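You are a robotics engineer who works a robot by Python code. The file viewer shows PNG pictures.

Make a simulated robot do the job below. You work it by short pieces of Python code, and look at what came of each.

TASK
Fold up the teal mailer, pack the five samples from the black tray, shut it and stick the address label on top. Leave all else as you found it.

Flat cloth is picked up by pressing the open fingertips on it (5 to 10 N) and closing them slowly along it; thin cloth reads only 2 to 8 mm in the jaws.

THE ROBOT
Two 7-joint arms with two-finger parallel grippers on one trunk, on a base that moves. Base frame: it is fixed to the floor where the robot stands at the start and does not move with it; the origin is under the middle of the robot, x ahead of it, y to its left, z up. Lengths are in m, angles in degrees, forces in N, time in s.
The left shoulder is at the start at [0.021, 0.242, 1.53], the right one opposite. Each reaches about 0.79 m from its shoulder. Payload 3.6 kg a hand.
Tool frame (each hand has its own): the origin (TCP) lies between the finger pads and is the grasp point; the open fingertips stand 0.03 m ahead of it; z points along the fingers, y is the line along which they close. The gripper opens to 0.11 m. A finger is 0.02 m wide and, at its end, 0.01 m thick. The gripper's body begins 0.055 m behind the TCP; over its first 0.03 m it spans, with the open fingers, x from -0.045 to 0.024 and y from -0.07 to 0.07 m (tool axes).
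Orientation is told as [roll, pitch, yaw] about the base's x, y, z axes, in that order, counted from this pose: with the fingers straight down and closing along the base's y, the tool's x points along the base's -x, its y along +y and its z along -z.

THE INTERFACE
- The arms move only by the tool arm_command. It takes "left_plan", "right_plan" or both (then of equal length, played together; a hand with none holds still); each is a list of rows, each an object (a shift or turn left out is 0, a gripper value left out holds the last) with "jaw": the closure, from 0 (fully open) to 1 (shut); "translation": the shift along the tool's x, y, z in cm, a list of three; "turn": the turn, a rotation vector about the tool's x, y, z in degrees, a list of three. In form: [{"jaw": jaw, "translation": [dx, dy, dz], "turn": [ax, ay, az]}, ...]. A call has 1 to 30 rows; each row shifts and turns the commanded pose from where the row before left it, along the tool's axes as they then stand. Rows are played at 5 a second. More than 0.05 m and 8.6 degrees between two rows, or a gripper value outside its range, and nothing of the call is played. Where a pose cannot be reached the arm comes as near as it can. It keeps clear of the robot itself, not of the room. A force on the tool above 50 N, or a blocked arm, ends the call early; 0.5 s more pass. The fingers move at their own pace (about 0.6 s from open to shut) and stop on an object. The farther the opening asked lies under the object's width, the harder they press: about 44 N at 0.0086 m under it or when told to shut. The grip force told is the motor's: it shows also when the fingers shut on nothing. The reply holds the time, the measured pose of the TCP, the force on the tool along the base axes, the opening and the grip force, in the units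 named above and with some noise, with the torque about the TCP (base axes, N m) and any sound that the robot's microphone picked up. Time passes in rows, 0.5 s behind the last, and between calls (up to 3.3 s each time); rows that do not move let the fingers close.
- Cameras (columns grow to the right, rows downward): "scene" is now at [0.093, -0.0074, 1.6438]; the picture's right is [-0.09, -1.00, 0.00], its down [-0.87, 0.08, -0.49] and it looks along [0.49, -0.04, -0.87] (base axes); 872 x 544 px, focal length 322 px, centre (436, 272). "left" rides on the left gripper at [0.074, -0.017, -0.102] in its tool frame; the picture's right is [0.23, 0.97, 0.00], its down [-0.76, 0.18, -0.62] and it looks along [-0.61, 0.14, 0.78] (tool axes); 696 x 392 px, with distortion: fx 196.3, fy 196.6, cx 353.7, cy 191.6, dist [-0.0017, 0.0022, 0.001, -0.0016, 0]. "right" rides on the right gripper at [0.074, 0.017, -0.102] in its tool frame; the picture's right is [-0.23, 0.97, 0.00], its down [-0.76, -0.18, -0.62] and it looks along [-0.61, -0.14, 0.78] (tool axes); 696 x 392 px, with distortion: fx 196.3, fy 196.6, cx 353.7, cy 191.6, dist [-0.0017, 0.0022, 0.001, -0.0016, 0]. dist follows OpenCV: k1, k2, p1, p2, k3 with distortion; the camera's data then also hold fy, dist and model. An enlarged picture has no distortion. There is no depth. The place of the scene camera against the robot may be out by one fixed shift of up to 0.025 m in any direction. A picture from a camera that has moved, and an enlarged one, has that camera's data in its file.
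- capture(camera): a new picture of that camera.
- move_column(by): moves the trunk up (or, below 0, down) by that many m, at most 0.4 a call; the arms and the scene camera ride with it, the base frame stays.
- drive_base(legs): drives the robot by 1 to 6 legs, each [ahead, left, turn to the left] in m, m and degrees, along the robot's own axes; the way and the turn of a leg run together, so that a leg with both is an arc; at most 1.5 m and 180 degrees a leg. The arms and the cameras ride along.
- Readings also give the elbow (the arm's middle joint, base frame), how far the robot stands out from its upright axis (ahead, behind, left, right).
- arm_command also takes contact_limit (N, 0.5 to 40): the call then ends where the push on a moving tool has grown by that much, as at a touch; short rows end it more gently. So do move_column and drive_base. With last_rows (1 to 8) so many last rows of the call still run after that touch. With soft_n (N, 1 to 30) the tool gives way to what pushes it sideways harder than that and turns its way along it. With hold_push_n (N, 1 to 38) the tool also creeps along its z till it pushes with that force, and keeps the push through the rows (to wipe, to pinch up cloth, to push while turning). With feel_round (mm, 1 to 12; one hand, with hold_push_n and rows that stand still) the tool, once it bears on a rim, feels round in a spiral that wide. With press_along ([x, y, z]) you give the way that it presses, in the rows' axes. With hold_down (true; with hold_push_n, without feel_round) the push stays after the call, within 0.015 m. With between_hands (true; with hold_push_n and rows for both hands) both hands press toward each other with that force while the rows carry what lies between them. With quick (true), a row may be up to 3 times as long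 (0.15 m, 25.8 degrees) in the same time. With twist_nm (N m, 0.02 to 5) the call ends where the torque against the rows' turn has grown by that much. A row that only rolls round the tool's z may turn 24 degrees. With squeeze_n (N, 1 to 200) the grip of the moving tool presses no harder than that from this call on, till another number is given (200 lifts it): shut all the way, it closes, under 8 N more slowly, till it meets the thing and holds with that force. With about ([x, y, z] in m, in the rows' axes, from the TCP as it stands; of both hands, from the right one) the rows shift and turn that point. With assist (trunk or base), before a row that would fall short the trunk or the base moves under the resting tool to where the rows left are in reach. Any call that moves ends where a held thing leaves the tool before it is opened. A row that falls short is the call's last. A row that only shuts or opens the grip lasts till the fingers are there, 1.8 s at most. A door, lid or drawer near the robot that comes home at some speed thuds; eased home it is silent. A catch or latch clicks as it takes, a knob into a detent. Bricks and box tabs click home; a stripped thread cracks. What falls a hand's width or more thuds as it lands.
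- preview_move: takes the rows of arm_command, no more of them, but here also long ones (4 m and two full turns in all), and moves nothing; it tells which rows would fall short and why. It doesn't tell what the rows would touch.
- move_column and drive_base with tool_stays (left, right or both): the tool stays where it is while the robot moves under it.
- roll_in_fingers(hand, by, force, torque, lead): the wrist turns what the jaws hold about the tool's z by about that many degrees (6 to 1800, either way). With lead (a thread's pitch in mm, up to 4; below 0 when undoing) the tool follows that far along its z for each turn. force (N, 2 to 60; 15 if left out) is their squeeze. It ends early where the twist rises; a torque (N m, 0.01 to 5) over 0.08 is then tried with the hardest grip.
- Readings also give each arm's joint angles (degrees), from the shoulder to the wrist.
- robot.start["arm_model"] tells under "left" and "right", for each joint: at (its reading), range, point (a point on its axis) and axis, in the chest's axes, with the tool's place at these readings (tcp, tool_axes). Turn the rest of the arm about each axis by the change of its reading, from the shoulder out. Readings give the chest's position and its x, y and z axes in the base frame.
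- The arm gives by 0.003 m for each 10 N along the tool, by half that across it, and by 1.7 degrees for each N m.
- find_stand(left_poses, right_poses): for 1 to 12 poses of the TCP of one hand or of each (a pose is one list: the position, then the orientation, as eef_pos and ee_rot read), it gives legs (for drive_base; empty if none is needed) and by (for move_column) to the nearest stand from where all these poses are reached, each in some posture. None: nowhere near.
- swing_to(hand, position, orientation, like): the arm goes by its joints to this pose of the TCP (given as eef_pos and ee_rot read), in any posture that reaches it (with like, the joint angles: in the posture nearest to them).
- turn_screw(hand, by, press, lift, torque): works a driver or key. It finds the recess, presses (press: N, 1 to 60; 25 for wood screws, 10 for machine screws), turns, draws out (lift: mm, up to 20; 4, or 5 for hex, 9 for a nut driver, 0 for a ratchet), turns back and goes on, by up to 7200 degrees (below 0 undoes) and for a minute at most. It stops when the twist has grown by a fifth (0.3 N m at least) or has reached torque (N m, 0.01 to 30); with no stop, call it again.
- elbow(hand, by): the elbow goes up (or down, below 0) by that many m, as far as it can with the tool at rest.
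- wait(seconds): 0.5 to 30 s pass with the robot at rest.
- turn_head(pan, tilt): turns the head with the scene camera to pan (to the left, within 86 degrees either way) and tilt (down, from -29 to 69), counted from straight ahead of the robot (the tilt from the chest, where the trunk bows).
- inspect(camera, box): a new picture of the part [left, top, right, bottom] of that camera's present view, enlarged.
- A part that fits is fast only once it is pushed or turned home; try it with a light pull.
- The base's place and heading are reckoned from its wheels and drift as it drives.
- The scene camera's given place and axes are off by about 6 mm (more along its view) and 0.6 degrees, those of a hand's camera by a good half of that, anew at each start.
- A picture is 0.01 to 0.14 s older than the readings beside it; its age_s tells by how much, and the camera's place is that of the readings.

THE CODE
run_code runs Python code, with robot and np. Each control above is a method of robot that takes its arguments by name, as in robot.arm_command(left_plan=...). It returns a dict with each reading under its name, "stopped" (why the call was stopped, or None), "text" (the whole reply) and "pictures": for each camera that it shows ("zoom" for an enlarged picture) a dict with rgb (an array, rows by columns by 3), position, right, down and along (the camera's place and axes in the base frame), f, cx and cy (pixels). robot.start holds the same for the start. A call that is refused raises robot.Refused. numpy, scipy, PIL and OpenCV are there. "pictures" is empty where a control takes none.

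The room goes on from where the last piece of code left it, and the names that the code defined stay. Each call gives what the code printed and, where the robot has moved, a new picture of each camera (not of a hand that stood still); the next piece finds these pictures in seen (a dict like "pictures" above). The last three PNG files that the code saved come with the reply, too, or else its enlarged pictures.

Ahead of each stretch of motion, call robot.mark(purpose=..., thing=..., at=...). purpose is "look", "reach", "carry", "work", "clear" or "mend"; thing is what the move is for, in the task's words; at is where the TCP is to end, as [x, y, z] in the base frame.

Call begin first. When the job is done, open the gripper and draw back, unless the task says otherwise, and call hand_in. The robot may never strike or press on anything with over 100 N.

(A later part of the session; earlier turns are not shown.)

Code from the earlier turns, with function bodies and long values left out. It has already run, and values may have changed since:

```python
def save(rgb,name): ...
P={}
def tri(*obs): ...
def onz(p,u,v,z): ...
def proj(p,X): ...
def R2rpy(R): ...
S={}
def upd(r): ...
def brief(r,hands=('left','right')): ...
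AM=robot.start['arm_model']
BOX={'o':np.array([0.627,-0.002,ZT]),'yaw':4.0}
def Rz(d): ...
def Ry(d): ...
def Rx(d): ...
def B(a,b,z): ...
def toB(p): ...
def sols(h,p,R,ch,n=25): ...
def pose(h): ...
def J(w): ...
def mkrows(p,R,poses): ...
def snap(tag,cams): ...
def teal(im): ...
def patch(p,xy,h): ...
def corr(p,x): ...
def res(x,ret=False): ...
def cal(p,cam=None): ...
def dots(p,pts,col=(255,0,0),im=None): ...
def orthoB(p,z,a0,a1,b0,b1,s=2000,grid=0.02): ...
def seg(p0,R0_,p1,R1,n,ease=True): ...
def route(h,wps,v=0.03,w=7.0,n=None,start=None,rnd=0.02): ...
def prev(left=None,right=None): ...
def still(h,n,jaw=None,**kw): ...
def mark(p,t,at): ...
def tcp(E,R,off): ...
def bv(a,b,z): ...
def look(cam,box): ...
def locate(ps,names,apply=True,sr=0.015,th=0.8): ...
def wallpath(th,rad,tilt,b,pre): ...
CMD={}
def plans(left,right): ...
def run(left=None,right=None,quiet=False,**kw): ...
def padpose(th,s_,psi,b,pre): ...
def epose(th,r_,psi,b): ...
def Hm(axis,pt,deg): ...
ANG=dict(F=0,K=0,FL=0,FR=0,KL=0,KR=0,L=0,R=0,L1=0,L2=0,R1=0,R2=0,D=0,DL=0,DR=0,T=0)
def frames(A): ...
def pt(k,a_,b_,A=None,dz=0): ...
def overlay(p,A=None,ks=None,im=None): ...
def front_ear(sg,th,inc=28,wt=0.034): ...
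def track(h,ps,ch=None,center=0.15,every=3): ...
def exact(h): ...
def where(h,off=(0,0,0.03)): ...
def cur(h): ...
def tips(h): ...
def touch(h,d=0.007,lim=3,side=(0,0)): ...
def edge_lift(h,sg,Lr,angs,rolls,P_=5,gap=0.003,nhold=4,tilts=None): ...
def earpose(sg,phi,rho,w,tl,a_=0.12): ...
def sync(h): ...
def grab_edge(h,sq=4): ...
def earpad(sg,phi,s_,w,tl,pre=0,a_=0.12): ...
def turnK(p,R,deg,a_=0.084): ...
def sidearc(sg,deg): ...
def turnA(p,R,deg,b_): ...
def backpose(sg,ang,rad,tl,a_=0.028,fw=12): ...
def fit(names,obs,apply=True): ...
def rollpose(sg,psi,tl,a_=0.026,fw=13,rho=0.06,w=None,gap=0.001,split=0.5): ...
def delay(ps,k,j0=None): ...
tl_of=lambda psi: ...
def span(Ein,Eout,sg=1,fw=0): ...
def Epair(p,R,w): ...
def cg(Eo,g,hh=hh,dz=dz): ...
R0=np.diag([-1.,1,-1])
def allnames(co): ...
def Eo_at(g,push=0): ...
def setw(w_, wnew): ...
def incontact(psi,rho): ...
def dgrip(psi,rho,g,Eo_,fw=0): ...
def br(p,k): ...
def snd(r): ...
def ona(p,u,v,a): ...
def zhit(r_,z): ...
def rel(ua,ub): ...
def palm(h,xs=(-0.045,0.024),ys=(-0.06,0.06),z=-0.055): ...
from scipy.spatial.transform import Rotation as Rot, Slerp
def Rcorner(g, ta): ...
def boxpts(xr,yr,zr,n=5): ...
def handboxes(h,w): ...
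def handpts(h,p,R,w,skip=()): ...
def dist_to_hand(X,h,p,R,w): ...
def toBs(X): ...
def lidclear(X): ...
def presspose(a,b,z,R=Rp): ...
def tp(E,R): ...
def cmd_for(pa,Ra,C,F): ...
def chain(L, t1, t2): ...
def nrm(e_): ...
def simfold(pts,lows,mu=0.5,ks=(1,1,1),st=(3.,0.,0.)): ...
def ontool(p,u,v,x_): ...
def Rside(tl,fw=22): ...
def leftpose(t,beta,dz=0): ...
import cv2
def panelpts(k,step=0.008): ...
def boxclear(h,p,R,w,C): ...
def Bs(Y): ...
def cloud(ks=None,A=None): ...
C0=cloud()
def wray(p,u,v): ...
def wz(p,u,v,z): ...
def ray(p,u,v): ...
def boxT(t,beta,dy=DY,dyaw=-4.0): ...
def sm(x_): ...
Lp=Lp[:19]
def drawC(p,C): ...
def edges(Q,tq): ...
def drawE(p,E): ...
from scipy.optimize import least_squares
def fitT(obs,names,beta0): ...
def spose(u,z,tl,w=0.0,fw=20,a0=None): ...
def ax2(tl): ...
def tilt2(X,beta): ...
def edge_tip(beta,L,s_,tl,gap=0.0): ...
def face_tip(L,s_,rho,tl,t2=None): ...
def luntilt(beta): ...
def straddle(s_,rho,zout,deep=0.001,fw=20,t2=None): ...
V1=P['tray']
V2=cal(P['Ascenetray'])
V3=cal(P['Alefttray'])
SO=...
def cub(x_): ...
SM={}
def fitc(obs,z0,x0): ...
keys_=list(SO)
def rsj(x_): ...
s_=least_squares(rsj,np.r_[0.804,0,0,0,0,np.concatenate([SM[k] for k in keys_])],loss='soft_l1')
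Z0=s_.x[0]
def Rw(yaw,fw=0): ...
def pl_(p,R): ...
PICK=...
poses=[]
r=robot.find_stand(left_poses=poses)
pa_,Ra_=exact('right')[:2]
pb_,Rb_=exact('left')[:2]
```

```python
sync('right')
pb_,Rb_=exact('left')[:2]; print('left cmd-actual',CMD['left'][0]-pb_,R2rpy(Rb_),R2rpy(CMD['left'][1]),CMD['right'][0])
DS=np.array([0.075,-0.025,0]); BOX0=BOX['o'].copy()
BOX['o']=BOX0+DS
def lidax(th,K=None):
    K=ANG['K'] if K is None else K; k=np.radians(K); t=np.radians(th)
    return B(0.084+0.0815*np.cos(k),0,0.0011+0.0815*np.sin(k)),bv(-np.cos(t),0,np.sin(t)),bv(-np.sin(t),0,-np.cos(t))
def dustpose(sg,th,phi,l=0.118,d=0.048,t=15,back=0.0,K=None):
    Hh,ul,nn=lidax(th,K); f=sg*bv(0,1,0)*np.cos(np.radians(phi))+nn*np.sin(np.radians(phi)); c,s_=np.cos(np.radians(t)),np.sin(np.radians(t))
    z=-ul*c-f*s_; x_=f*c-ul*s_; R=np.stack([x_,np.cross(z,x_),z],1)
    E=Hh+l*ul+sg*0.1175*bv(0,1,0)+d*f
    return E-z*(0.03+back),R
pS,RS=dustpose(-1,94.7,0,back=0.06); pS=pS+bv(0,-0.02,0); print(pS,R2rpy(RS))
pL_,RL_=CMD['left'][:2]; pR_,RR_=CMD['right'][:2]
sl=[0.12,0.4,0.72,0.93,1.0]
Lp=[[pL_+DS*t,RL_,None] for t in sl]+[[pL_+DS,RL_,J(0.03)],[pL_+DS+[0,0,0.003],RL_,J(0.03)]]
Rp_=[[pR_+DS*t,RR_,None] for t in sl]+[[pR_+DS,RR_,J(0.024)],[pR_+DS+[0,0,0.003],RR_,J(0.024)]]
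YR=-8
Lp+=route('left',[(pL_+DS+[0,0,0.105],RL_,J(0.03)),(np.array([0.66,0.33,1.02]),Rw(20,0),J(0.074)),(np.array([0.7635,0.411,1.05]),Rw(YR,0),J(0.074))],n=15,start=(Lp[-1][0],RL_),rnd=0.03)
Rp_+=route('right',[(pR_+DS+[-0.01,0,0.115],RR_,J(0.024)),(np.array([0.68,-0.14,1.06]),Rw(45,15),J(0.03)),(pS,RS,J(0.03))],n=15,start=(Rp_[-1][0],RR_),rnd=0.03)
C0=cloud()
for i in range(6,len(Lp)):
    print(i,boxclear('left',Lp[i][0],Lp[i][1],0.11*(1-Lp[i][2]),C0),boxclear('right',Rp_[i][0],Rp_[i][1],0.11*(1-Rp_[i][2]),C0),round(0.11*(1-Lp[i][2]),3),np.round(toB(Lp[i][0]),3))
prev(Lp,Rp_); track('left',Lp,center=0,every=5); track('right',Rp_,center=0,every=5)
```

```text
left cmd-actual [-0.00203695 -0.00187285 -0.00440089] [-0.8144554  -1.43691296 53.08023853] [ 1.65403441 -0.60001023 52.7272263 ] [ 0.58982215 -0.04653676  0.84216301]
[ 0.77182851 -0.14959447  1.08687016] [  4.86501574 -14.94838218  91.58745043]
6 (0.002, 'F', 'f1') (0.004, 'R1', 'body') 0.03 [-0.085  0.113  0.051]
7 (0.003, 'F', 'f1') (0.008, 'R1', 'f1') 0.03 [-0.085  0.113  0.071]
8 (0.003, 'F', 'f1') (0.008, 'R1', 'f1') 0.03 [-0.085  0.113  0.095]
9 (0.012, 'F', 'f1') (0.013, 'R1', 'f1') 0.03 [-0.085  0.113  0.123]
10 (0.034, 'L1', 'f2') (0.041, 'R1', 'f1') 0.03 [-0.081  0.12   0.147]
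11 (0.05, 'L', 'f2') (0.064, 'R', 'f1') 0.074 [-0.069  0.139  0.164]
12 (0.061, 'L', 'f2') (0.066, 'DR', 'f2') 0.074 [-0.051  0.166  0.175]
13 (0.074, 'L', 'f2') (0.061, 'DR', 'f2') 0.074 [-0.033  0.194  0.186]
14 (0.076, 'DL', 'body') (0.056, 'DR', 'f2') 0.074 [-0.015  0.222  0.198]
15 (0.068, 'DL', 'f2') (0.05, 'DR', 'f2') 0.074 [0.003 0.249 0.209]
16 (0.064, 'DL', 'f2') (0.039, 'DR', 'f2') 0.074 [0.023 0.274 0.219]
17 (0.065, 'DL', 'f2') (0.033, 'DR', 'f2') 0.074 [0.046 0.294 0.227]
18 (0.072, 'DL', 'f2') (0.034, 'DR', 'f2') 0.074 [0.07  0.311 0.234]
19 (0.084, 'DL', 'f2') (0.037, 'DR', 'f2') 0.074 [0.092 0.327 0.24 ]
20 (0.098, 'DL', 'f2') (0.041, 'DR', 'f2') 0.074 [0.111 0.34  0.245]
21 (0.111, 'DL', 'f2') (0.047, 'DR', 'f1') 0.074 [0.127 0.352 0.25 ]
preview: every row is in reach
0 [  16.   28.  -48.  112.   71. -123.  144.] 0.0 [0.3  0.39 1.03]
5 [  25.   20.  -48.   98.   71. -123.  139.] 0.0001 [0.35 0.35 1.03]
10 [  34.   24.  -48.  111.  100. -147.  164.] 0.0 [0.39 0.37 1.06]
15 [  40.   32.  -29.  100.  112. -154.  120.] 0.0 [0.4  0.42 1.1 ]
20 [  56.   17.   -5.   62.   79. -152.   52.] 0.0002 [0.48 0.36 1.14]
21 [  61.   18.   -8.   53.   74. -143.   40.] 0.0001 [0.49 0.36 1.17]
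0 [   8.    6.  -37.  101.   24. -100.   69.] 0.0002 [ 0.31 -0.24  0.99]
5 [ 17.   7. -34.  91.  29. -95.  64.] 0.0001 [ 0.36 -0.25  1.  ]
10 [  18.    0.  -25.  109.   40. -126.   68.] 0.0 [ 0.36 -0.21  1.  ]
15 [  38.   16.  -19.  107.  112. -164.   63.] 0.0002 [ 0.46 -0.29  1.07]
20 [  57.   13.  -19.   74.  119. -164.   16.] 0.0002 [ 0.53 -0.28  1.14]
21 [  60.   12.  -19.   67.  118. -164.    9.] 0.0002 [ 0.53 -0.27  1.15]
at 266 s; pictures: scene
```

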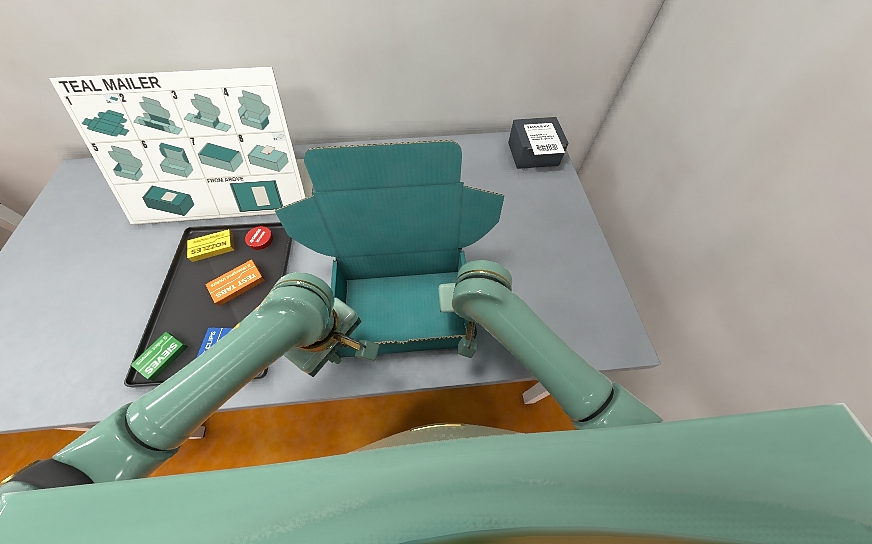

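```python
sync('left')
pL_,RL_=CMD['left'][:2]; pR_,RR_=CMD['right'][:2]
Lp=[[pL_+DS*t,RL_,None] for t in sl]; Rp_=[[pR_+DS*t,RR_,None] for t in sl]
mark('carry','teal mailer: slide it forward to make room for shutting the lid',Lp[-1][0])
Lp+=[[pL_+DS,RL_,J(0.03)],[pL_+DS+[0,0,0.003],RL_,J(0.03)]]
Rp_+=[[pR_+DS,RR_,J(0.024)],[pR_+DS+[0,0,0.003],RR_,J(0.024)]]
Lp+=route('left',[(pL_+DS+[0,0,0.10],RL_,J(0.03)),(np.array([0.61,0.29,0.96]),Rw(22,0),J(0.074)),(np.array([0.70,0.385,0.945]),Rw(0,0),J(0.074))],n=13,start=(Lp[-1][0],RL_),rnd=0.03)
Rp_+=route('right',[(pR_+DS+[-0.01,0,0.11],RR_,J(0.024)),(np.array([0.665,-0.19,0.975]),Rw(25,25),J(0.03))],n=13,start=(Rp_[-1][0],RR_),rnd=0.03)
print([boxclear('left',a[0],a[1],0.11*(1-a[2]),C0)[0] for a in Lp[6:]],[boxclear('right',a[0],a[1],0.11*(1-a[2]),C0)[0] for a in Rp_[6:]])
pv=prev(Lp,Rp_); assert 'every row' in pv['text']
r=run(left=Lp,right=Rp_,squeeze_n=200); snd(r)
q=look('scene',[290,90,560,370]); P['ns']=q; save(np.array(overlay(q)),'o0.png'); save(br(q,1.2),'o1.png')
```

```text
[0.004, 0.003, 0.003, 0.014, 0.037, 0.042, 0.044, 0.053, 0.071, 0.075, 0.067, 0.067, 0.074, 0.082] [0.004, 0.008, 0.008, 0.008, 0.008, 0.014, 0.028, 0.039, 0.044, 0.054, 0.067, 0.081, 0.086, 0.089]
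preview: every row is in reach
t 271.7 stopped None
left [0.701  0.3829 0.946 ] [0.2 0.5 0.1] F [-0.3, 0.4, 0.1] M [0.01, 0.03, 0.01] w 0.0741 gf 0.1 
   q [43.0, 29.3, -25.3, 72.4, 83.4, -126.5, 53.1] el [0.4164, 0.4048, 1.101]
right [ 0.6607 -0.1903  0.9767] [ -0.8 -25.3  24.9] F [-0.1, 0.8, -0.3] M [0.03, -0.04, -0.02] w 0.03 gf 0.1 
   q [14.5, 19.5, -11.6, 117.9, 64.7, -120.2, 42.3] el [0.3513, -0.3236, 1.0153]
  >> left joints allow a turn about the tool's z of: [220.0, -120.0]
  >> right joints allow a turn about the tool's z of: [90.0, -230.0]
SOUND []
at 272 s; pictures: scene, right, left, o0.png, o1.png
```

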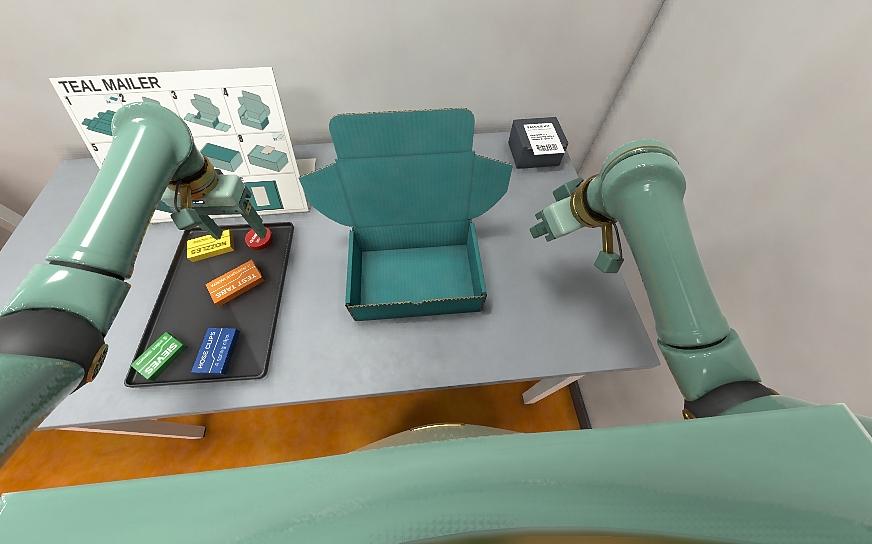

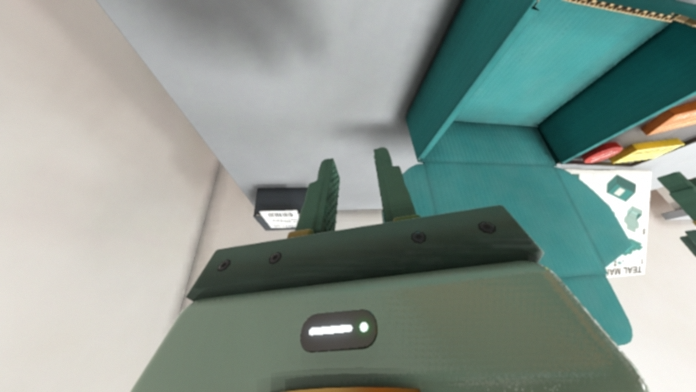

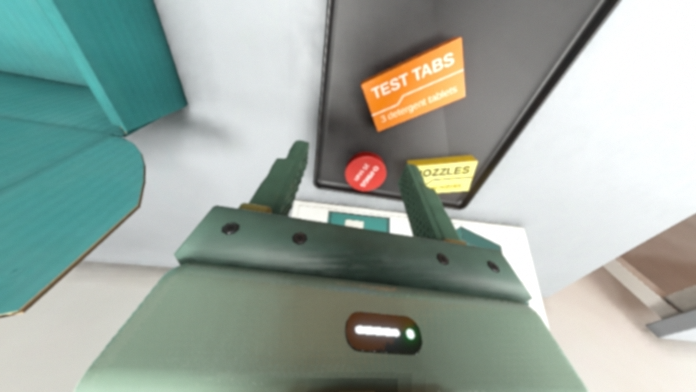

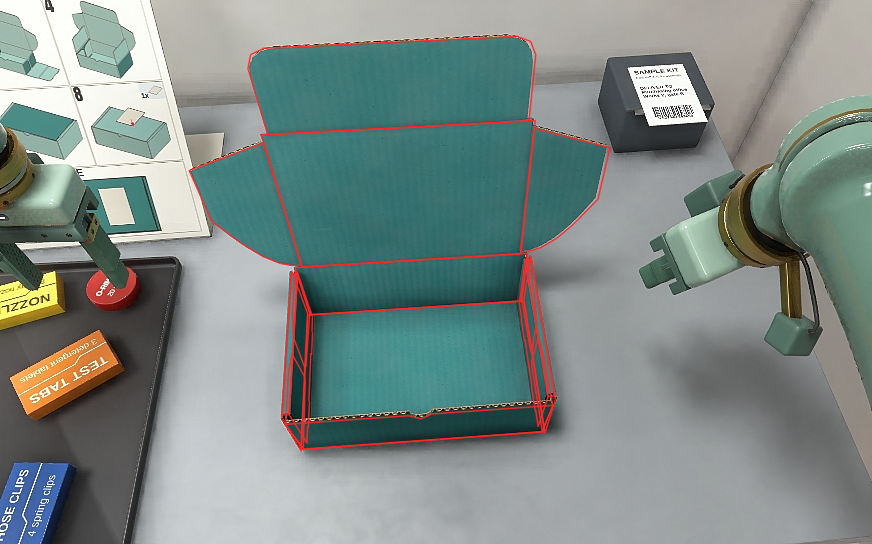

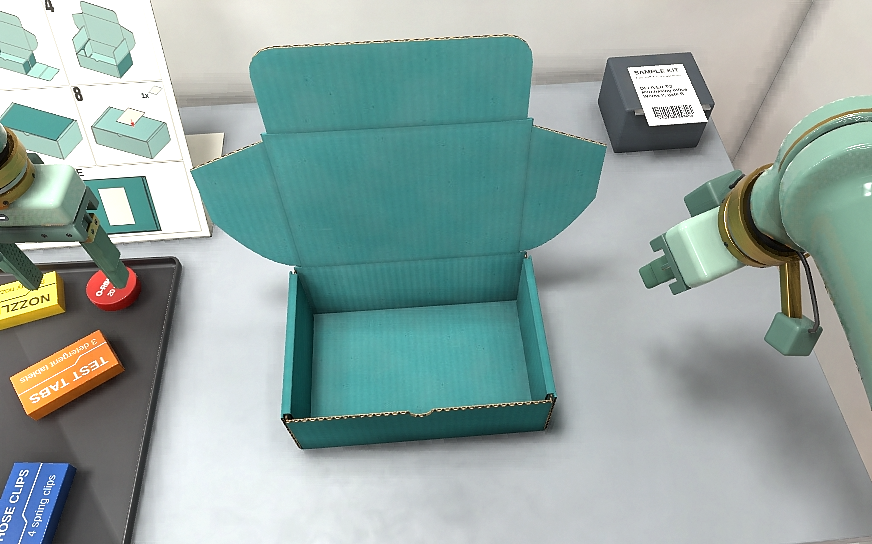

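```python
pl=look('left',[310,20,510,220]); P['Ltray']=pl; save(pl['rgb'],'o0.png')
pr=look('right',[380,0,696,200]); P['Rbox']=pr; save(br(pr,1.3),'o1.png')
P['Rlab']=look('right',[240,175,320,240]); P['Slab']=look('scene',[495,105,585,180])
qb=look('scene',[335,210,500,330]); P['Sbox']=qb; save(br(qb,1.3),'o2.png')
P['Sfull']=q
```

```text
at 272 s; pictures: o0.png, o1.png, o2.png
```

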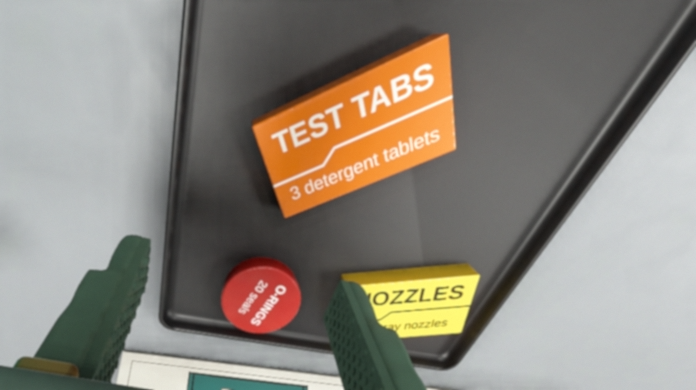

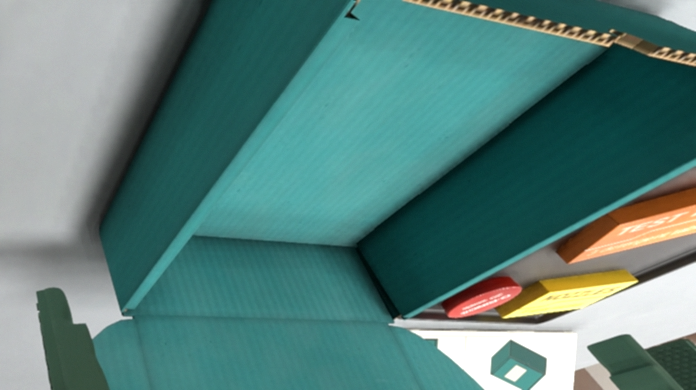

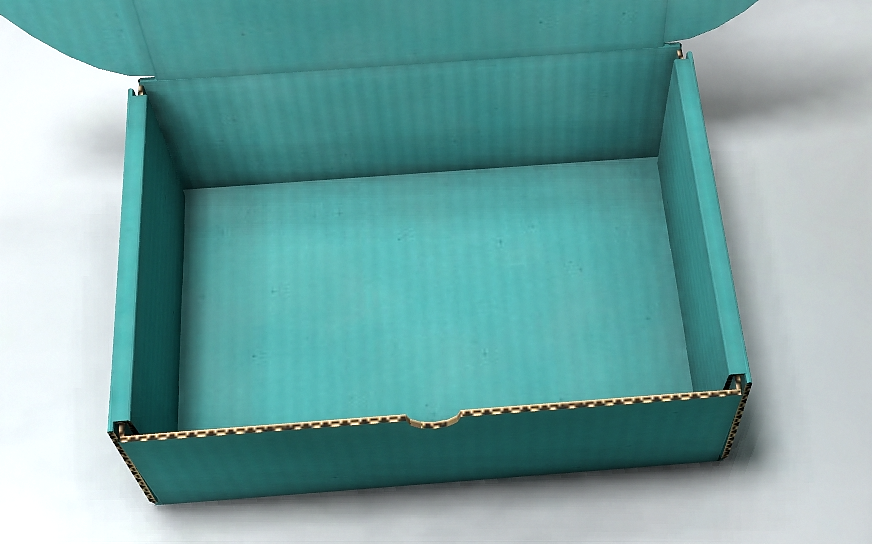

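```python
obs=[(qb,'base',0.083,0.1204,185,190,0.001),(qb,'base',0.083,-0.1204,658,157,0.001),(qb,'K',0.1655,0.125,139,80),(qb,'K',0.1655,-0.125,680,44),(qb,'F',-0.165,0.125,120,439),(qb,'F',-0.165,-0.125,741,392),
(qb,'L',-0.0855,0.21,111,433),(qb,'R',-0.0855,-0.21,748,383),(qb,'L',-0.0855,0.128,155,503),(qb,'R',-0.0855,-0.128,723,459),(qb,'L',0.0855,0.21,131,90),(qb,'R',0.0855,-0.21,690,53),
(q,'D',0.3305,0.1175,261,134),(q,'D',0.3305,-0.1175,532,118),(q,'DL',0.298,0.1895,191,170),(q,'DR',0.298,-0.1895,606,146),
(pr,'base',0.083,0.1204,356,247,0.001),(pr,'R',0.0855,-0.128,100,232),(pr,'R',0.0855,-0.21,123,313)]
fit(['da','db','dyaw','F','K'],obs); print(BOX)
SO['orange'].append((pl,[(456,149),(285,218),(253,126),(448,34)],{}))
SO['yellow'].append((pl,[(462,334),None,None,(480,275)],{3:(467,264),2:(342,274)}))
def rsj(x_):
    z0=x_[0]; sh=[np.zeros(3),np.array([x_[1],x_[2],0]),np.array([x_[3],x_[4],0]),np.zeros(3)]; o=[]
    for n_,k in enumerate(keys_):
        xx=x_[5+6*n_:11+6*n_]; cs=cub(xx)
        for j,(p,top,bot) in enumerate(SO[k]):
            wgt=(700/p['f']) if j<3 else 0.5
            for i,uv in enumerate(top):
                if uv: o+=list((np.array(proj(p,cs[i]+sh[j]+[0,0,z0+xx[5]])[:2])-uv)*wgt)
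            for i,uv in bot.items(): o+=list((np.array(proj(p,cs[i]+sh[j]+[0,0,z0])[:2])-uv)*wgt)
    return np.r_[o,x_[1:5]*1500]
s_=least_squares(rsj,np.r_[0.806,0,0,0,0,np.concatenate([SM[k] for k in keys_])],loss='soft_l1')
print(np.round(s_.x[:5],4),np.sqrt(np.mean(s_.fun**2)))
for n_,k in enumerate(keys_): SM[k]=s_.x[5+6*n_:11+6*n_]; print(k,np.round(SM[k],4).tolist())
Z0=s_.x[0]
print('red',tri((V1,581,65),(V2,546,84),(V3,203,321),(pl,261,300)), onz(pl,261,300,0.824))
print('orange top from left cam only',[np.round(onz(pl,u,v,Z0+SM['orange'][5]),4) for u,v in SO['orange'][3][1]],np.round(cub(SM['orange']),4))
print('tray rim',[np.round(onz(V1,u,v,0.815),3) for u,v in [(178,512),(364,40),(686,75),(612,480)]])
```

```text
{'da': 0.8, 'db': -0.2, 'dyaw': 0.4, 'F': 86.7, 'K': 85.1} res mm [-0.9 -0.4  0.2 -0.5 -0.1 -0.6  0.2 -0.6 -0.5  0.2  0.6 -0.3 -0.  -0.6
  0.3 -0.2  0.2  1.7  0.4  1.2  0.1 -1.1 -0.6 -1.2 -0.8 -0.1  1.6  0.2
 -3.  -0.   2.3 -1.  -1.2 -1.9  0.9 -2.6  1.3 -0.4]
{'o': array([0.6549527 , 0.05347289, 0.8003    ]), 'yaw': np.float64(3.2564989342165798)}
[ 8.023e-01 -4.000e-04 -3.000e-04 -2.300e-03  1.300e-03] 1.4363051849182222
yellow [0.7524, 0.5204, -71.252, 0.0903, 0.0502, 0.0175]
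orange [0.6564, 0.4386, -53.2716, 0.1003, 0.0554, 0.0145]
green [0.5019, 0.5375, -32.7408, 0.0745, 0.0502, 0.0139]
blue [0.5089, 0.4333, -2.6616, 0.0831, 0.0551, 0.0134]
red (array([0.7674, 0.4149, 0.8201]), [0.0011, 0.0011, 0.0012, 0.0012]) [0.7661 0.415  0.824 ]
orange top from left cam only [array([0.6487, 0.4961, 0.8168]), array([0.7085, 0.4149, 0.8168]), array([0.6638, 0.3824, 0.8168]), array([0.6046, 0.463 , 0.8168])] [[0.6487 0.4953 0.    ]
 [0.7086 0.4149 0.    ]
 [0.6642 0.3818 0.    ]
 [0.6042 0.4622 0.    ]]
tray rim [array([0.449, 0.575, 0.815]), array([0.799, 0.59 , 0.815]), array([0.759, 0.336, 0.815]), array([0.46 , 0.322, 0.815])]
at 272 s; pictures: none, as the robot has not moved
```

```python
SM['red']=np.array([0.7675,0.4152,0,0.058,0.058,0.018])
mark('reach','samples (trunk lower, to reach the far end of the tray)',CMD['left'][0])
r=robot.move_column(by=-0.14,tool_stays='both'); upd(r); brief(r)
print(S['chest position'],S['chest axes'])
```

```text
t 274.5 stopped None
left [0.7012 0.3846 0.9463] [0.3 0.4 0.1] F [-0.6, 0.0, 0.0] M [-0.01, 0.0, 0.01] w 0.0741 gf 0.1 
   q [61.2, 45.5, -36.3, 93.1, 124.6, -149.6, 87.2] el [0.445, 0.4789, 1.0354]
right [ 0.6614 -0.1894  0.978 ] [ -0.8 -25.3  24.9] F [0.5, 0.1, 0.7] M [-0.01, -0.01, 0.01] w 0.03 gf 0.0 
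   q [40.6, 37.6, -19.7, 134.2, 111.0, -148.6, 89.0] el [0.4645, -0.4005, 0.9569]
[0.2628, 0.011, 1.1657] [[0.9832, 0.0657, -0.1705], [-0.0666, 0.9978, 0.0], [0.1701, 0.0114, 0.9854]]
at 274 s; pictures: scene
```

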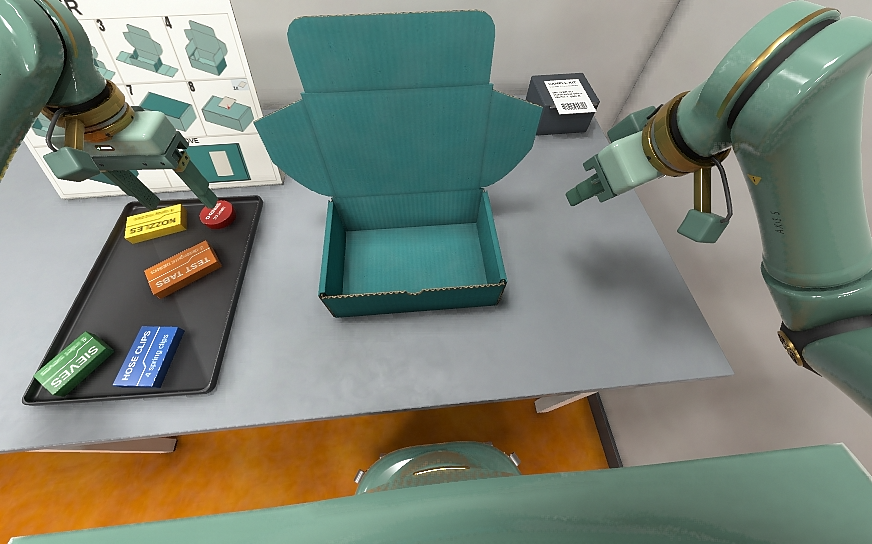

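```python
r=robot.elbow(hand='left',by=0.16); upd(r); brief(r,('left',))
sync('left'); sync('right')
qt=look('scene',[20,180,520,410]); P['low']=qt
im=np.array(overlay(qt,ks=['F','K','L','R']))
def drawS(p,im,ks):
    im=np.ascontiguousarray(im.astype(np.uint8))
    for k in ks:
        m_=SM[k]
        cs=cub(m_) if k!='red' else [np.array([m_[0]+0.029*np.cos(t),m_[1]+0.029*np.sin(t),0]) for t in np.linspace(0,6.283,24)]
        uv=np.array([proj(p,c+[0,0,Z0+m_[5]])[:2] for c in cs]); cv2.polylines(im,[np.round(uv).astype(np.int32)],True,(0,255,255),1)
    return im
save(drawS(qt,im,SM),'o0.png')
pl=look('left',[310,20,510,220]); save(drawS(pl,np.array(pl['rgb']),['red','orange','yellow']),'o1.png')
```

```text
t 276.5 stopped None
left [0.7027 0.3834 0.9452] [0.2 0.4 0.1] F [-1.0, 0.4, -0.3] M [-0.02, 0.02, 0.02] w 0.0741 gf 0.1 
   q [111.6, 55.4, -111.3, 93.1, 124.4, -93.9, 60.3] el [0.4462, 0.507, 1.1901]
at 276 s; pictures: scene, o0.png, o1.png
```

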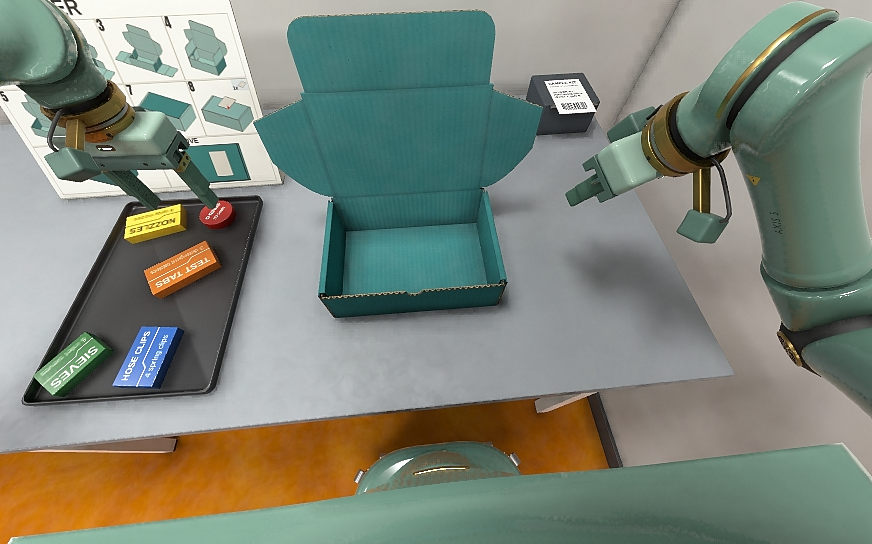

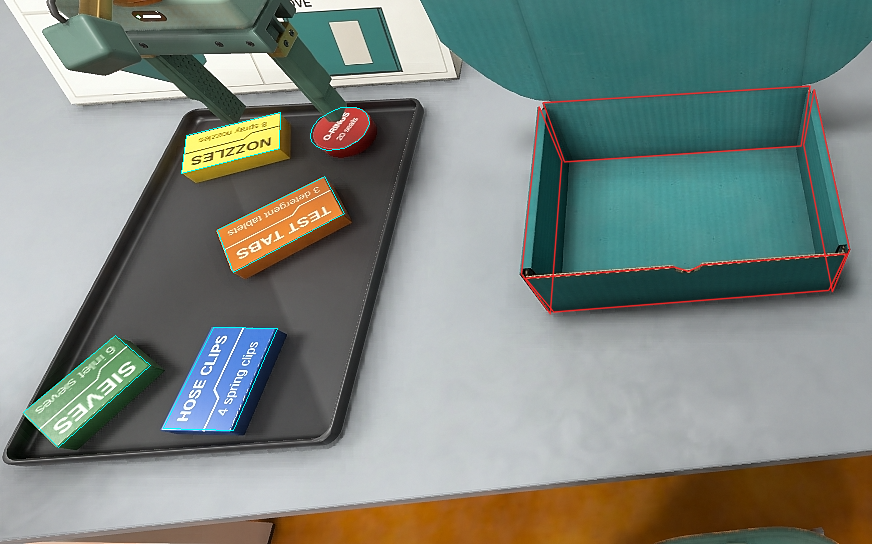

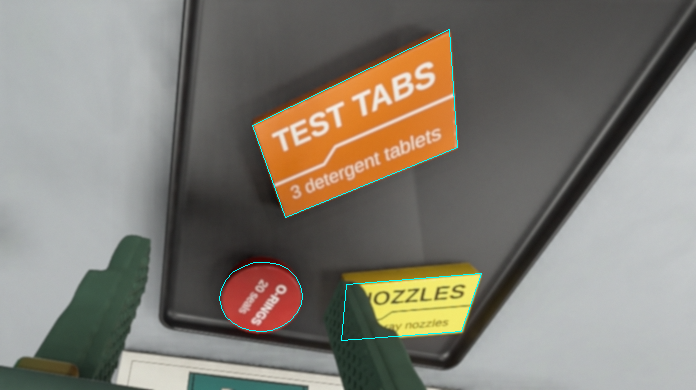

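```python
C0=cloud()
def grasp_pose(k,yw,fw,zt):
    R=Rw(yw,fw); return np.array([SM[k][0],SM[k][1],zt])-R@np.array([0,0,0.03]),R
def minclear(h,path,wdef=0.06,C=None):
    out=[];w_=wdef
    for a in path:
        if a[2] is not None and a[2]<0.99: w_=0.11*(1-a[2])
        out.append(boxclear(h,a[0],a[1],w_,C or C0)[0])
    return out
def pick(k,name,yw,fw,zt,pre=(),op=0.018,v=0.04):
    p,R=grasp_pose(k,yw,fw,zt); w_=SM[k][4]+op
    wps=list(pre)+[(p+[0,0,0.045],R,J(w_)),(p,R,J(w_))]
    path=route('left',wps,v=v,w=7.5,rnd=0.025)
    print(len(path),minclear('left',path,S['left_grip_width']))
    pv=prev(path,None); assert 'every row' in pv['text'],pv['text']
    return path,p,R
def close(sq=20):
    p,R=cur('left'); return run(left=[[p,R,1.0]],squeeze_n=sq)
path,gp,gR=pick('red','O-RINGS',-8,0,0.8065,op=0.016,v=0.03)
mark('reach','sample O-RINGS',gp)
r=run(left=path)
pl=look('left',[260,60,460,230]); save(drawS(pl,np.array(pl['rgb']),['red']),'o0.png')
print(np.round(tips('left'),4))
```

```text
6 [0.083, 0.091, 0.101, 0.109, 0.111, 0.112]
preview: every row is in reach
t 278.1 stopped None
left [0.767  0.4177 0.837 ] [-0.3 -0.1 -7.7] F [-0.8, -0.4, 0.3] M [0.04, -0.02, 0.02] w 0.0741 gf 0.1 
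   q [94.9, 43.0, -108.5, 63.2, 120.4, -81.4, 31.1] el [0.4971, 0.4655, 1.1312]
  >> left joints allow a turn about the tool's z of: [210.0, -150.0]
[[0.7712 0.3778 0.8062]
 [0.7813 0.4512 0.806 ]
 [0.7514 0.3805 0.8063]
 [0.7615 0.4539 0.806 ]]
at 278 s; pictures: scene, left, o0.png
```

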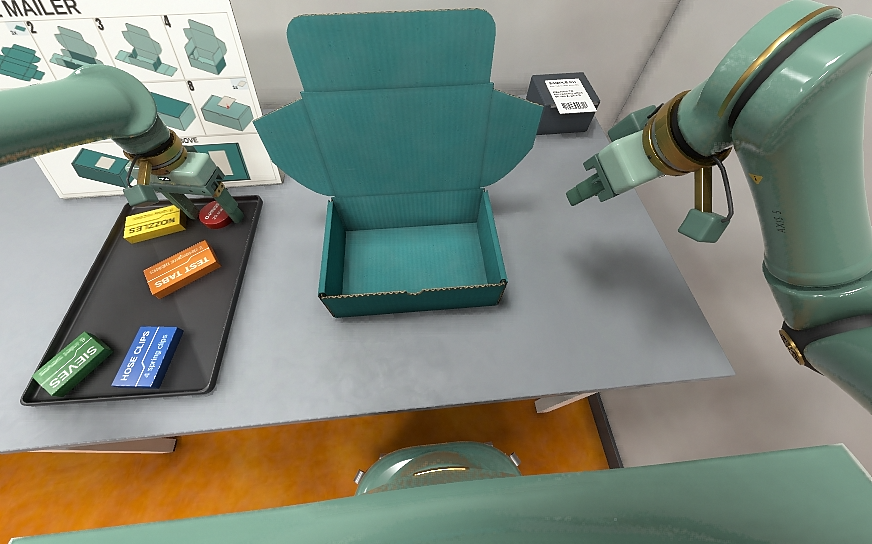

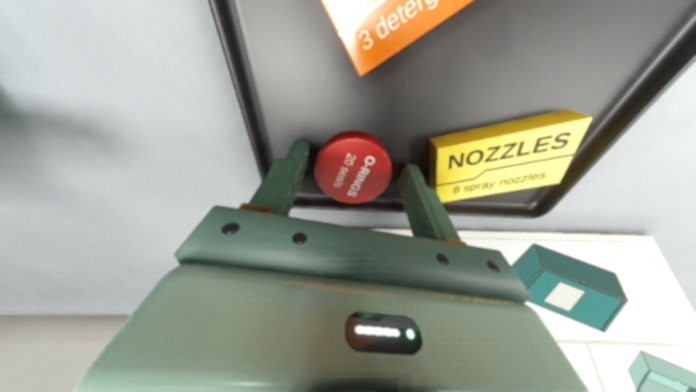

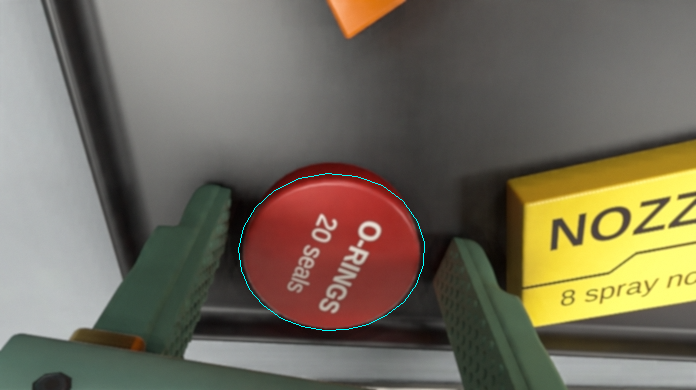

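```python
def carry_place(k,name,a,b,yw,fw,zt,via,lift=0.035):
    p0_,Rg=cur('left'); R=Rw(yw+BOX['yaw'],fw); pe=B(a,b,zt-0.8003)-R@np.array([0,0,0.03])
    wps=[(p0_+[0,0,lift],Rg,None)]
    for f_,x_ in via: wps.append((np.array(x_),Slerp([0,1],Rot.from_matrix([Rg,R]))(f_).as_matrix(),None))
    wps+=[(pe+[0,0,0.108],R,None),(pe+[0,0,0.018],R,None)]
    path=route('left',wps,v=0.04,w=7.5,rnd=0.02)
    m_=SM[k]; cs=np.array([c+[0,0,z] for c in cub(m_) for z in (Z0,Z0+m_[5])])
    if k=='red': cs=np.array([[m_[0]+.029*np.cos(t),m_[1]+.029*np.sin(t),Z0] for t in np.linspace(0,6.28,12)])
    else: cs=np.array([cs[2*i]+(cs[2*((i+1)%4)]-cs[2*i])*t for i in range(4) for t in np.linspace(0,1,8)])
    loc=(cs-p0_)@Rg; allp=np.vstack([X for kk,X in C0.items() if kk!='base'])
    sc=[round(float(np.linalg.norm((x_[0]+loc@x_[1].T)[:,None]-allp[None],axis=2).min()),3) for x_ in path]
    hc=minclear('left',path,m_[4]); print(len(path),'hand',hc,'sample',sc)
    assert min(hc)>=0.002 and min(sc)>0.004
    pv=prev(path,None); assert 'every row' in pv['text'],pv['text']
    mark('carry','sample '+name,pe)
    r=run(left=path); snd(r)
    if r['stopped']: return r
    r=run(left=[[pe+[0,0,z],R,None] for z in (0.013,0.008,0.004,0.0015,0.0)],contact_limit=5); snd(r)
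    return r
r=close(20)
assert 0.05<S['left_grip_width']<0.06
r=carry_place('red','O-RINGS',-0.040,-0.073,-45,0,0.8062,[(0.3,[0.675,0.35,0.94]),(0.6,[0.615,0.18,0.948])])
pl=look('left',[180,0,560,260]); save(br(pl,1.4),'o0.png'); print(np.round([toB(t) for t in tips('left')],4))
```

```text
t 279.9 stopped None
left [0.7662 0.4175 0.8383] [ 0.1  0.2 -7.9] F [-1.6, -0.8, 2.4] M [-0.06, 0.02, -0.05] w 0.0551 gf 16.8 
   q [95.0, 42.9, -108.6, 63.3, 120.2, -81.7, 31.5] el [0.4992, 0.4616, 1.1279]
  >> left joints allow a turn about the tool's z of: [210.0, -150.0]
20 hand [0.111, 0.103, 0.087, 0.072, 0.066, 0.053, 0.033, 0.032, 0.036, 0.033, 0.035, 0.034, 0.038, 0.037, 0.035, 0.033, 0.017, 0.01, 0.008, 0.007] sample [0.187, 0.171, 0.152, 0.132, 0.115, 0.101, 0.084, 0.072, 0.042, 0.029, 0.03, 0.032, 0.039, 0.038, 0.036, 0.034, 0.023, 0.02, 0.019, 0.017]
preview: every row is in reach
t 285.1 stopped None
left [ 0.6174 -0.0212  0.8541] [  0.1   0.1 -41.7] F [1.0, 0.6, 0.5] M [-0.01, 0.0, 0.0] w 0.0551 gf 16.9 
   q [98.5, 0.1, -109.9, 91.5, 111.9, -83.4, 70.5] el [0.5778, 0.2488, 1.1406]
  >> left joints allow a turn about the tool's z of: [250.0, -130.0]
SOUND []
t 286.5 stopped None
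left [ 0.6182 -0.0211  0.8378] [  0.1   0.1 -41.7] F [0.4, 0.2, 0.6] M [-0.07, 0.04, 0.01] w 0.0551 gf 17.9 
   q [96.3, -0.2, -110.8, 90.2, 109.7, -82.2, 69.8] el [0.5791, 0.2483, 1.13]
  >> left joints allow a turn about the tool's z of: [250.0, -130.0]
SOUND []
[[-0.0531 -0.0999  0.0066]
 [-0.0141 -0.061   0.0067]
 [-0.0672 -0.0857  0.0066]
 [-0.0282 -0.0468  0.0067]]
at 286 s; pictures: scene, left, o0.png
```

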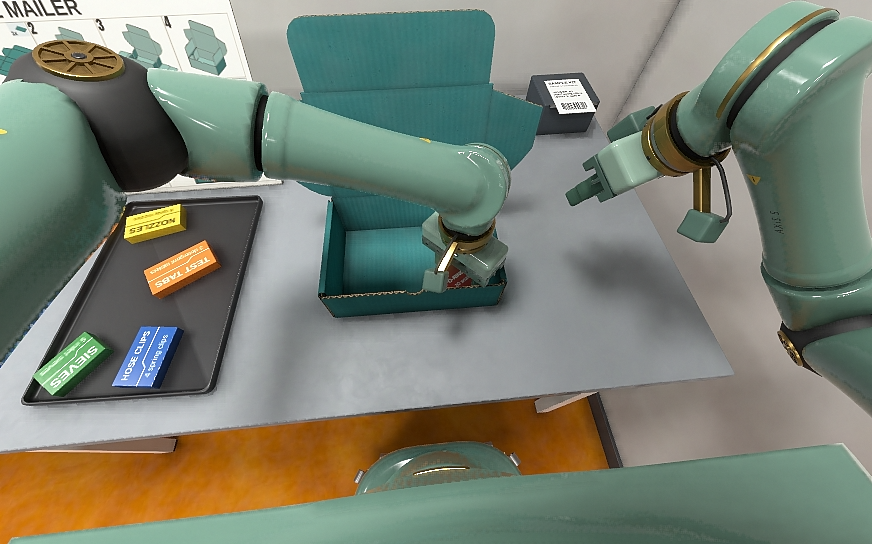

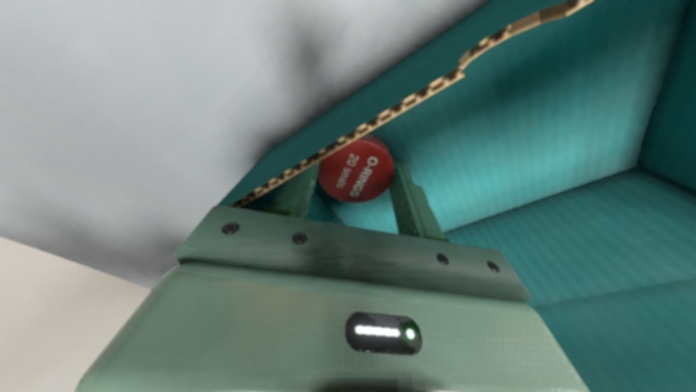

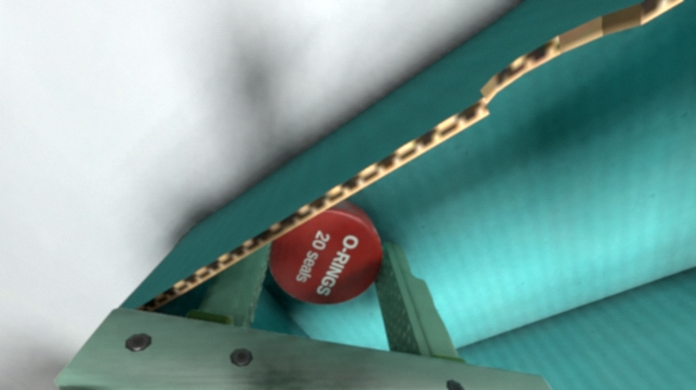

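```python
def release_then(k_old,op=0.005):
    p,R=cur('left'); j=J(SM[k_old][4]+op)
    return [[p,R,j],[p+[0,0,0.002],R,j]],p,R,j
def go_next(k_old,k,name,yw,fw,zt,via,op=0.016,opold=0.005):
    head,p0_,Rg,j=release_then(k_old,opold)
    p,R=grasp_pose(k,yw,fw,zt); jn=J(SM[k][4]+op)
    wps=[(p0_+[0,0,0.112],Rg,j)]
    for f_,x_ in via: wps.append((np.array(x_),Slerp([0,1],Rot.from_matrix([Rg,R]))(f_).as_matrix(),jn))
    wps+=[(p+[0,0,0.05],R,jn),(p,R,jn)]
    body=route('left',wps,v=0.042,w=7.5,rnd=0.02,start=(head[-1][0],Rg))
    for a in body:
        if a[0][2]<0.935 and a[0][1]<0.22: a[2]=j
    body=[[a[0],a[1],body[max(i-1,0)][2]] for i,a in enumerate(body)]
    path=head+body
    hc=minclear('left',path); print(len(path),hc); assert min(hc)>=0.001
    pv=prev(path,None); assert 'every row' in pv['text'],pv['text']
    mark('clear','sample '+k_old,p0_+[0,0,0.1]); 
    mark('reach','sample '+name,p)
    r=run(left=path); snd(r)
    pl=look('left',[230,40,490,240]); save(drawS(pl,np.array(pl['rgb']),[k]),'o0.png'); P['pl']=pl
    qb=look('scene',[305,185,520,325]); P['Sbox']=qb; save(br(qb,1.3),'o1.png')
    print(np.round(np.mean(tips('left'),0),4),SM[k][:2])
    return r
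print([np.round(onz(qt,u,v,0.815),4) for u,v in [(150,178),(70,330),(30,405)]])
r=go_next('red','green','SIEVES',SM['green'][2],0,0.8052,[(0.5,[0.58,0.2,0.945])],op=0.014,opold=0.006)
```

```text
[array([0.7118, 0.5885, 0.815 ]), array([0.5528, 0.5806, 0.815 ]), array([0.4898, 0.5779, 0.815 ])]
24 [0.004, 0.004, 0.005, 0.006, 0.008, 0.029, 0.036, 0.035, 0.035, 0.034, 0.032, 0.032, 0.03, 0.056, 0.092, 0.13, 0.167, 0.202, 0.228, 0.254, 0.28, 0.298, 0.301, 0.301]
preview: every row is in reach
t 292.0 stopped None
left [0.4988 0.5385 0.8445] [  1.6   0.1 -32.4] F [-3.9, -2.6, 24.1] M [0.85, -0.26, 0.03] w 0.0637 gf 0.1 
   q [104.3, 97.5, -117.8, 112.0, 101.6, -80.6, 3.7] el [0.231, 0.5638, 1.1433]
  >> left joints allow a turn about the tool's z of: [170.0, -170.0]
SOUND []
[0.5018 0.5369 0.8133] [0.50186762 0.53748874]
at 292 s; pictures: scene, left, o0.png, o1.png
```

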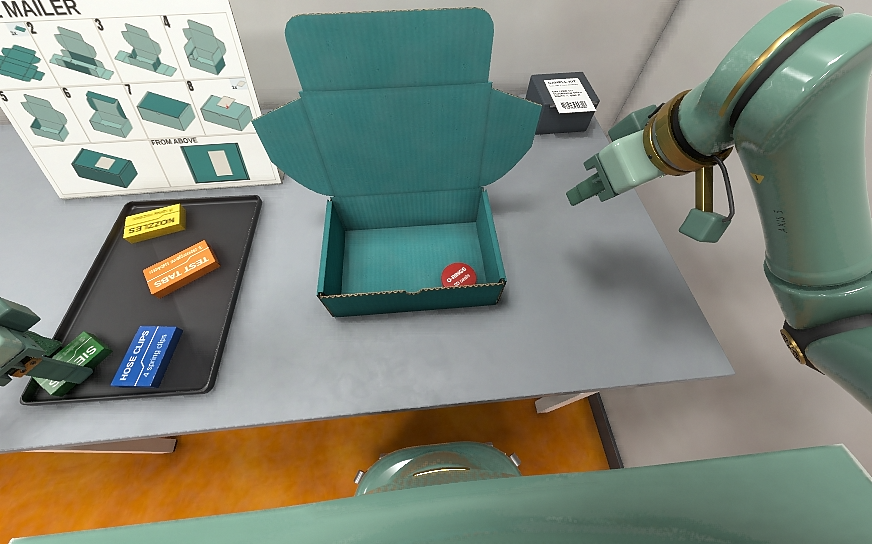

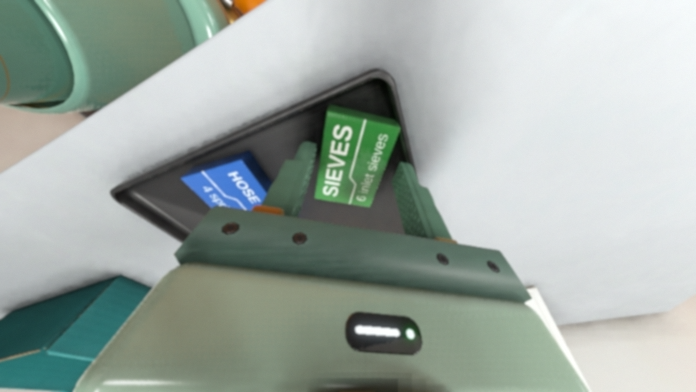

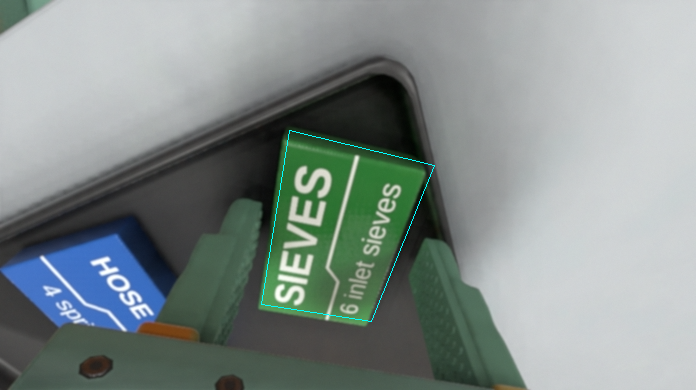

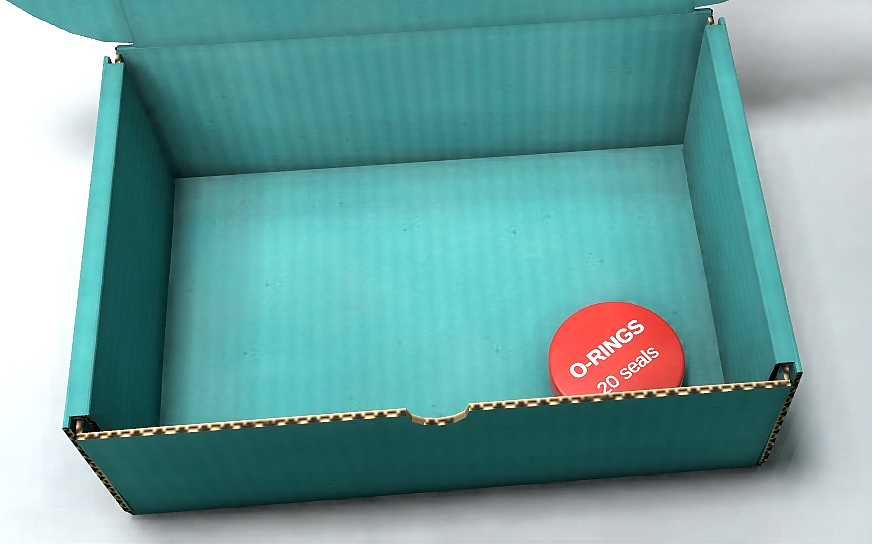

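```python
pl=P['pl']
pz=look('left',[370,90,440,190]); save(br(pz,1.8),'o0.png')
for nm,u,v,z in [('rim top',415,110,0.8125),('rim top',440,200,0.8125),('rim outer',424,110,0.8125),('rim inner',408,112,0.8125)]: print(nm,np.round(onz(pl,u,v,z),4))
cs=[onz(pl,u,v,Z0+0.0145) for u,v in [(430,169),(368,325),(259,307),(284,138)]]; print(np.round(cs,4),np.round(np.mean(cs,0),4)); print(np.round(cub(SM['green']),4))
print(np.round(tips('left'),4))
```

```text
rim top [0.4658 0.5765 0.8125]
rim top [0.4998 0.5791 0.8125]
rim outer [0.4668 0.5793 0.8125]
rim inner [0.4656 0.5743 0.8125]
[[0.4848 0.577  0.8168]
 [0.5483 0.5367 0.8168]
 [0.5206 0.4947 0.8168]
 [0.4585 0.5342 0.8168]] [0.503  0.5356 0.8168]
[[0.4841 0.5787 0.    ]
 [0.5468 0.5385 0.    ]
 [0.5196 0.4962 0.    ]
 [0.457  0.5365 0.    ]]
[[0.4931 0.5047 0.8124]
 [0.5273 0.5584 0.8142]
 [0.4762 0.5155 0.8124]
 [0.5105 0.5692 0.8142]]
at 292 s; pictures: o0.png
```

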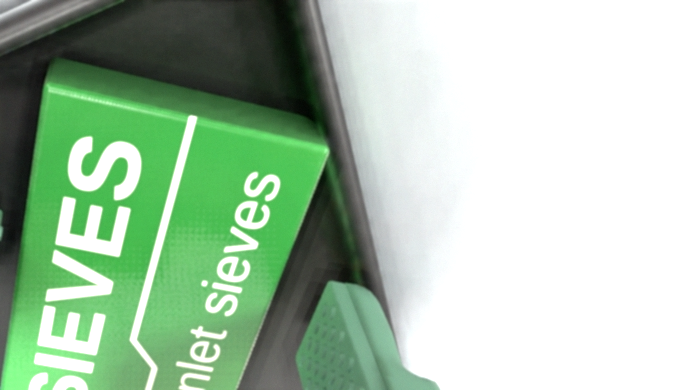

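```python
SM['green'][:2]=[0.5030,0.5357]
pc,Rc=cur('left'); uu=-Rc[:,0]; nn_=Rc[:,1]
d=uu*0.012-nn_*0.0012
path=[[pc+[0,0,0.008],Rc,None],[pc+d*0.3+[0,0,0.0115],Rc,None],[pc+d*0.9+[0,0,0.011],Rc,None]]
mark('mend','sample SIEVES: off the tray rim',pc+d)
r=run(left=path)
r=run(left=[[pc+d+[0,0,z],Rc,None] for z in (0.007,0.003,0.0)],contact_limit=5)
assert not r['stopped']
print(np.round(tips('left'),4))
r=close(20)
pl=look('left',[230,40,490,240]); save(drawS(pl,np.array(pl['rgb']),['green']),'o0.png'); P['pl']=pl
```

```text
t 292.9 stopped None
left [0.5093 0.5327 0.8465] [  0.    0.1 -32.4] F [0.2, 0.6, -0.7] M [0.0, 0.01, -0.02] w 0.0645 gf 0.1 
   q [104.1, 95.9, -116.8, 111.3, 104.3, -81.7, 4.2] el [0.2425, 0.5685, 1.1425]
  >> left joints allow a turn about the tool's z of: [170.0, -160.0]
t 293.9 stopped None
left [0.5108 0.5326 0.8366] [  0.    0.1 -32.4] F [-0.1, 1.6, -0.5] M [-0.02, 0.0, -0.01] w 0.0645 gf 0.1 
   q [103.0, 94.8, -117.9, 110.4, 103.0, -79.0, 3.6] el [0.2463, 0.5651, 1.142]
  >> left joints allow a turn about the tool's z of: [170.0, -160.0]
[[0.5011 0.4991 0.8059]
 [0.5358 0.5534 0.8059]
 [0.4842 0.5098 0.8059]
 [0.519  0.5642 0.806 ]]
t 295.2 stopped None
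left [0.5107 0.5323 0.8366] [ -0.2   0.1 -32.6] F [0.0, -0.5, 0.9] M [0.03, 0.04, -0.01] w 0.0485 gf 16.3 
   q [102.9, 94.7, -117.8, 110.3, 103.1, -79.1, 3.7] el [0.2482, 0.5673, 1.1406]
  >> left joints allow a turn about the tool's z of: [170.0, -160.0]
at 295 s; pictures: scene, left, o0.png
```

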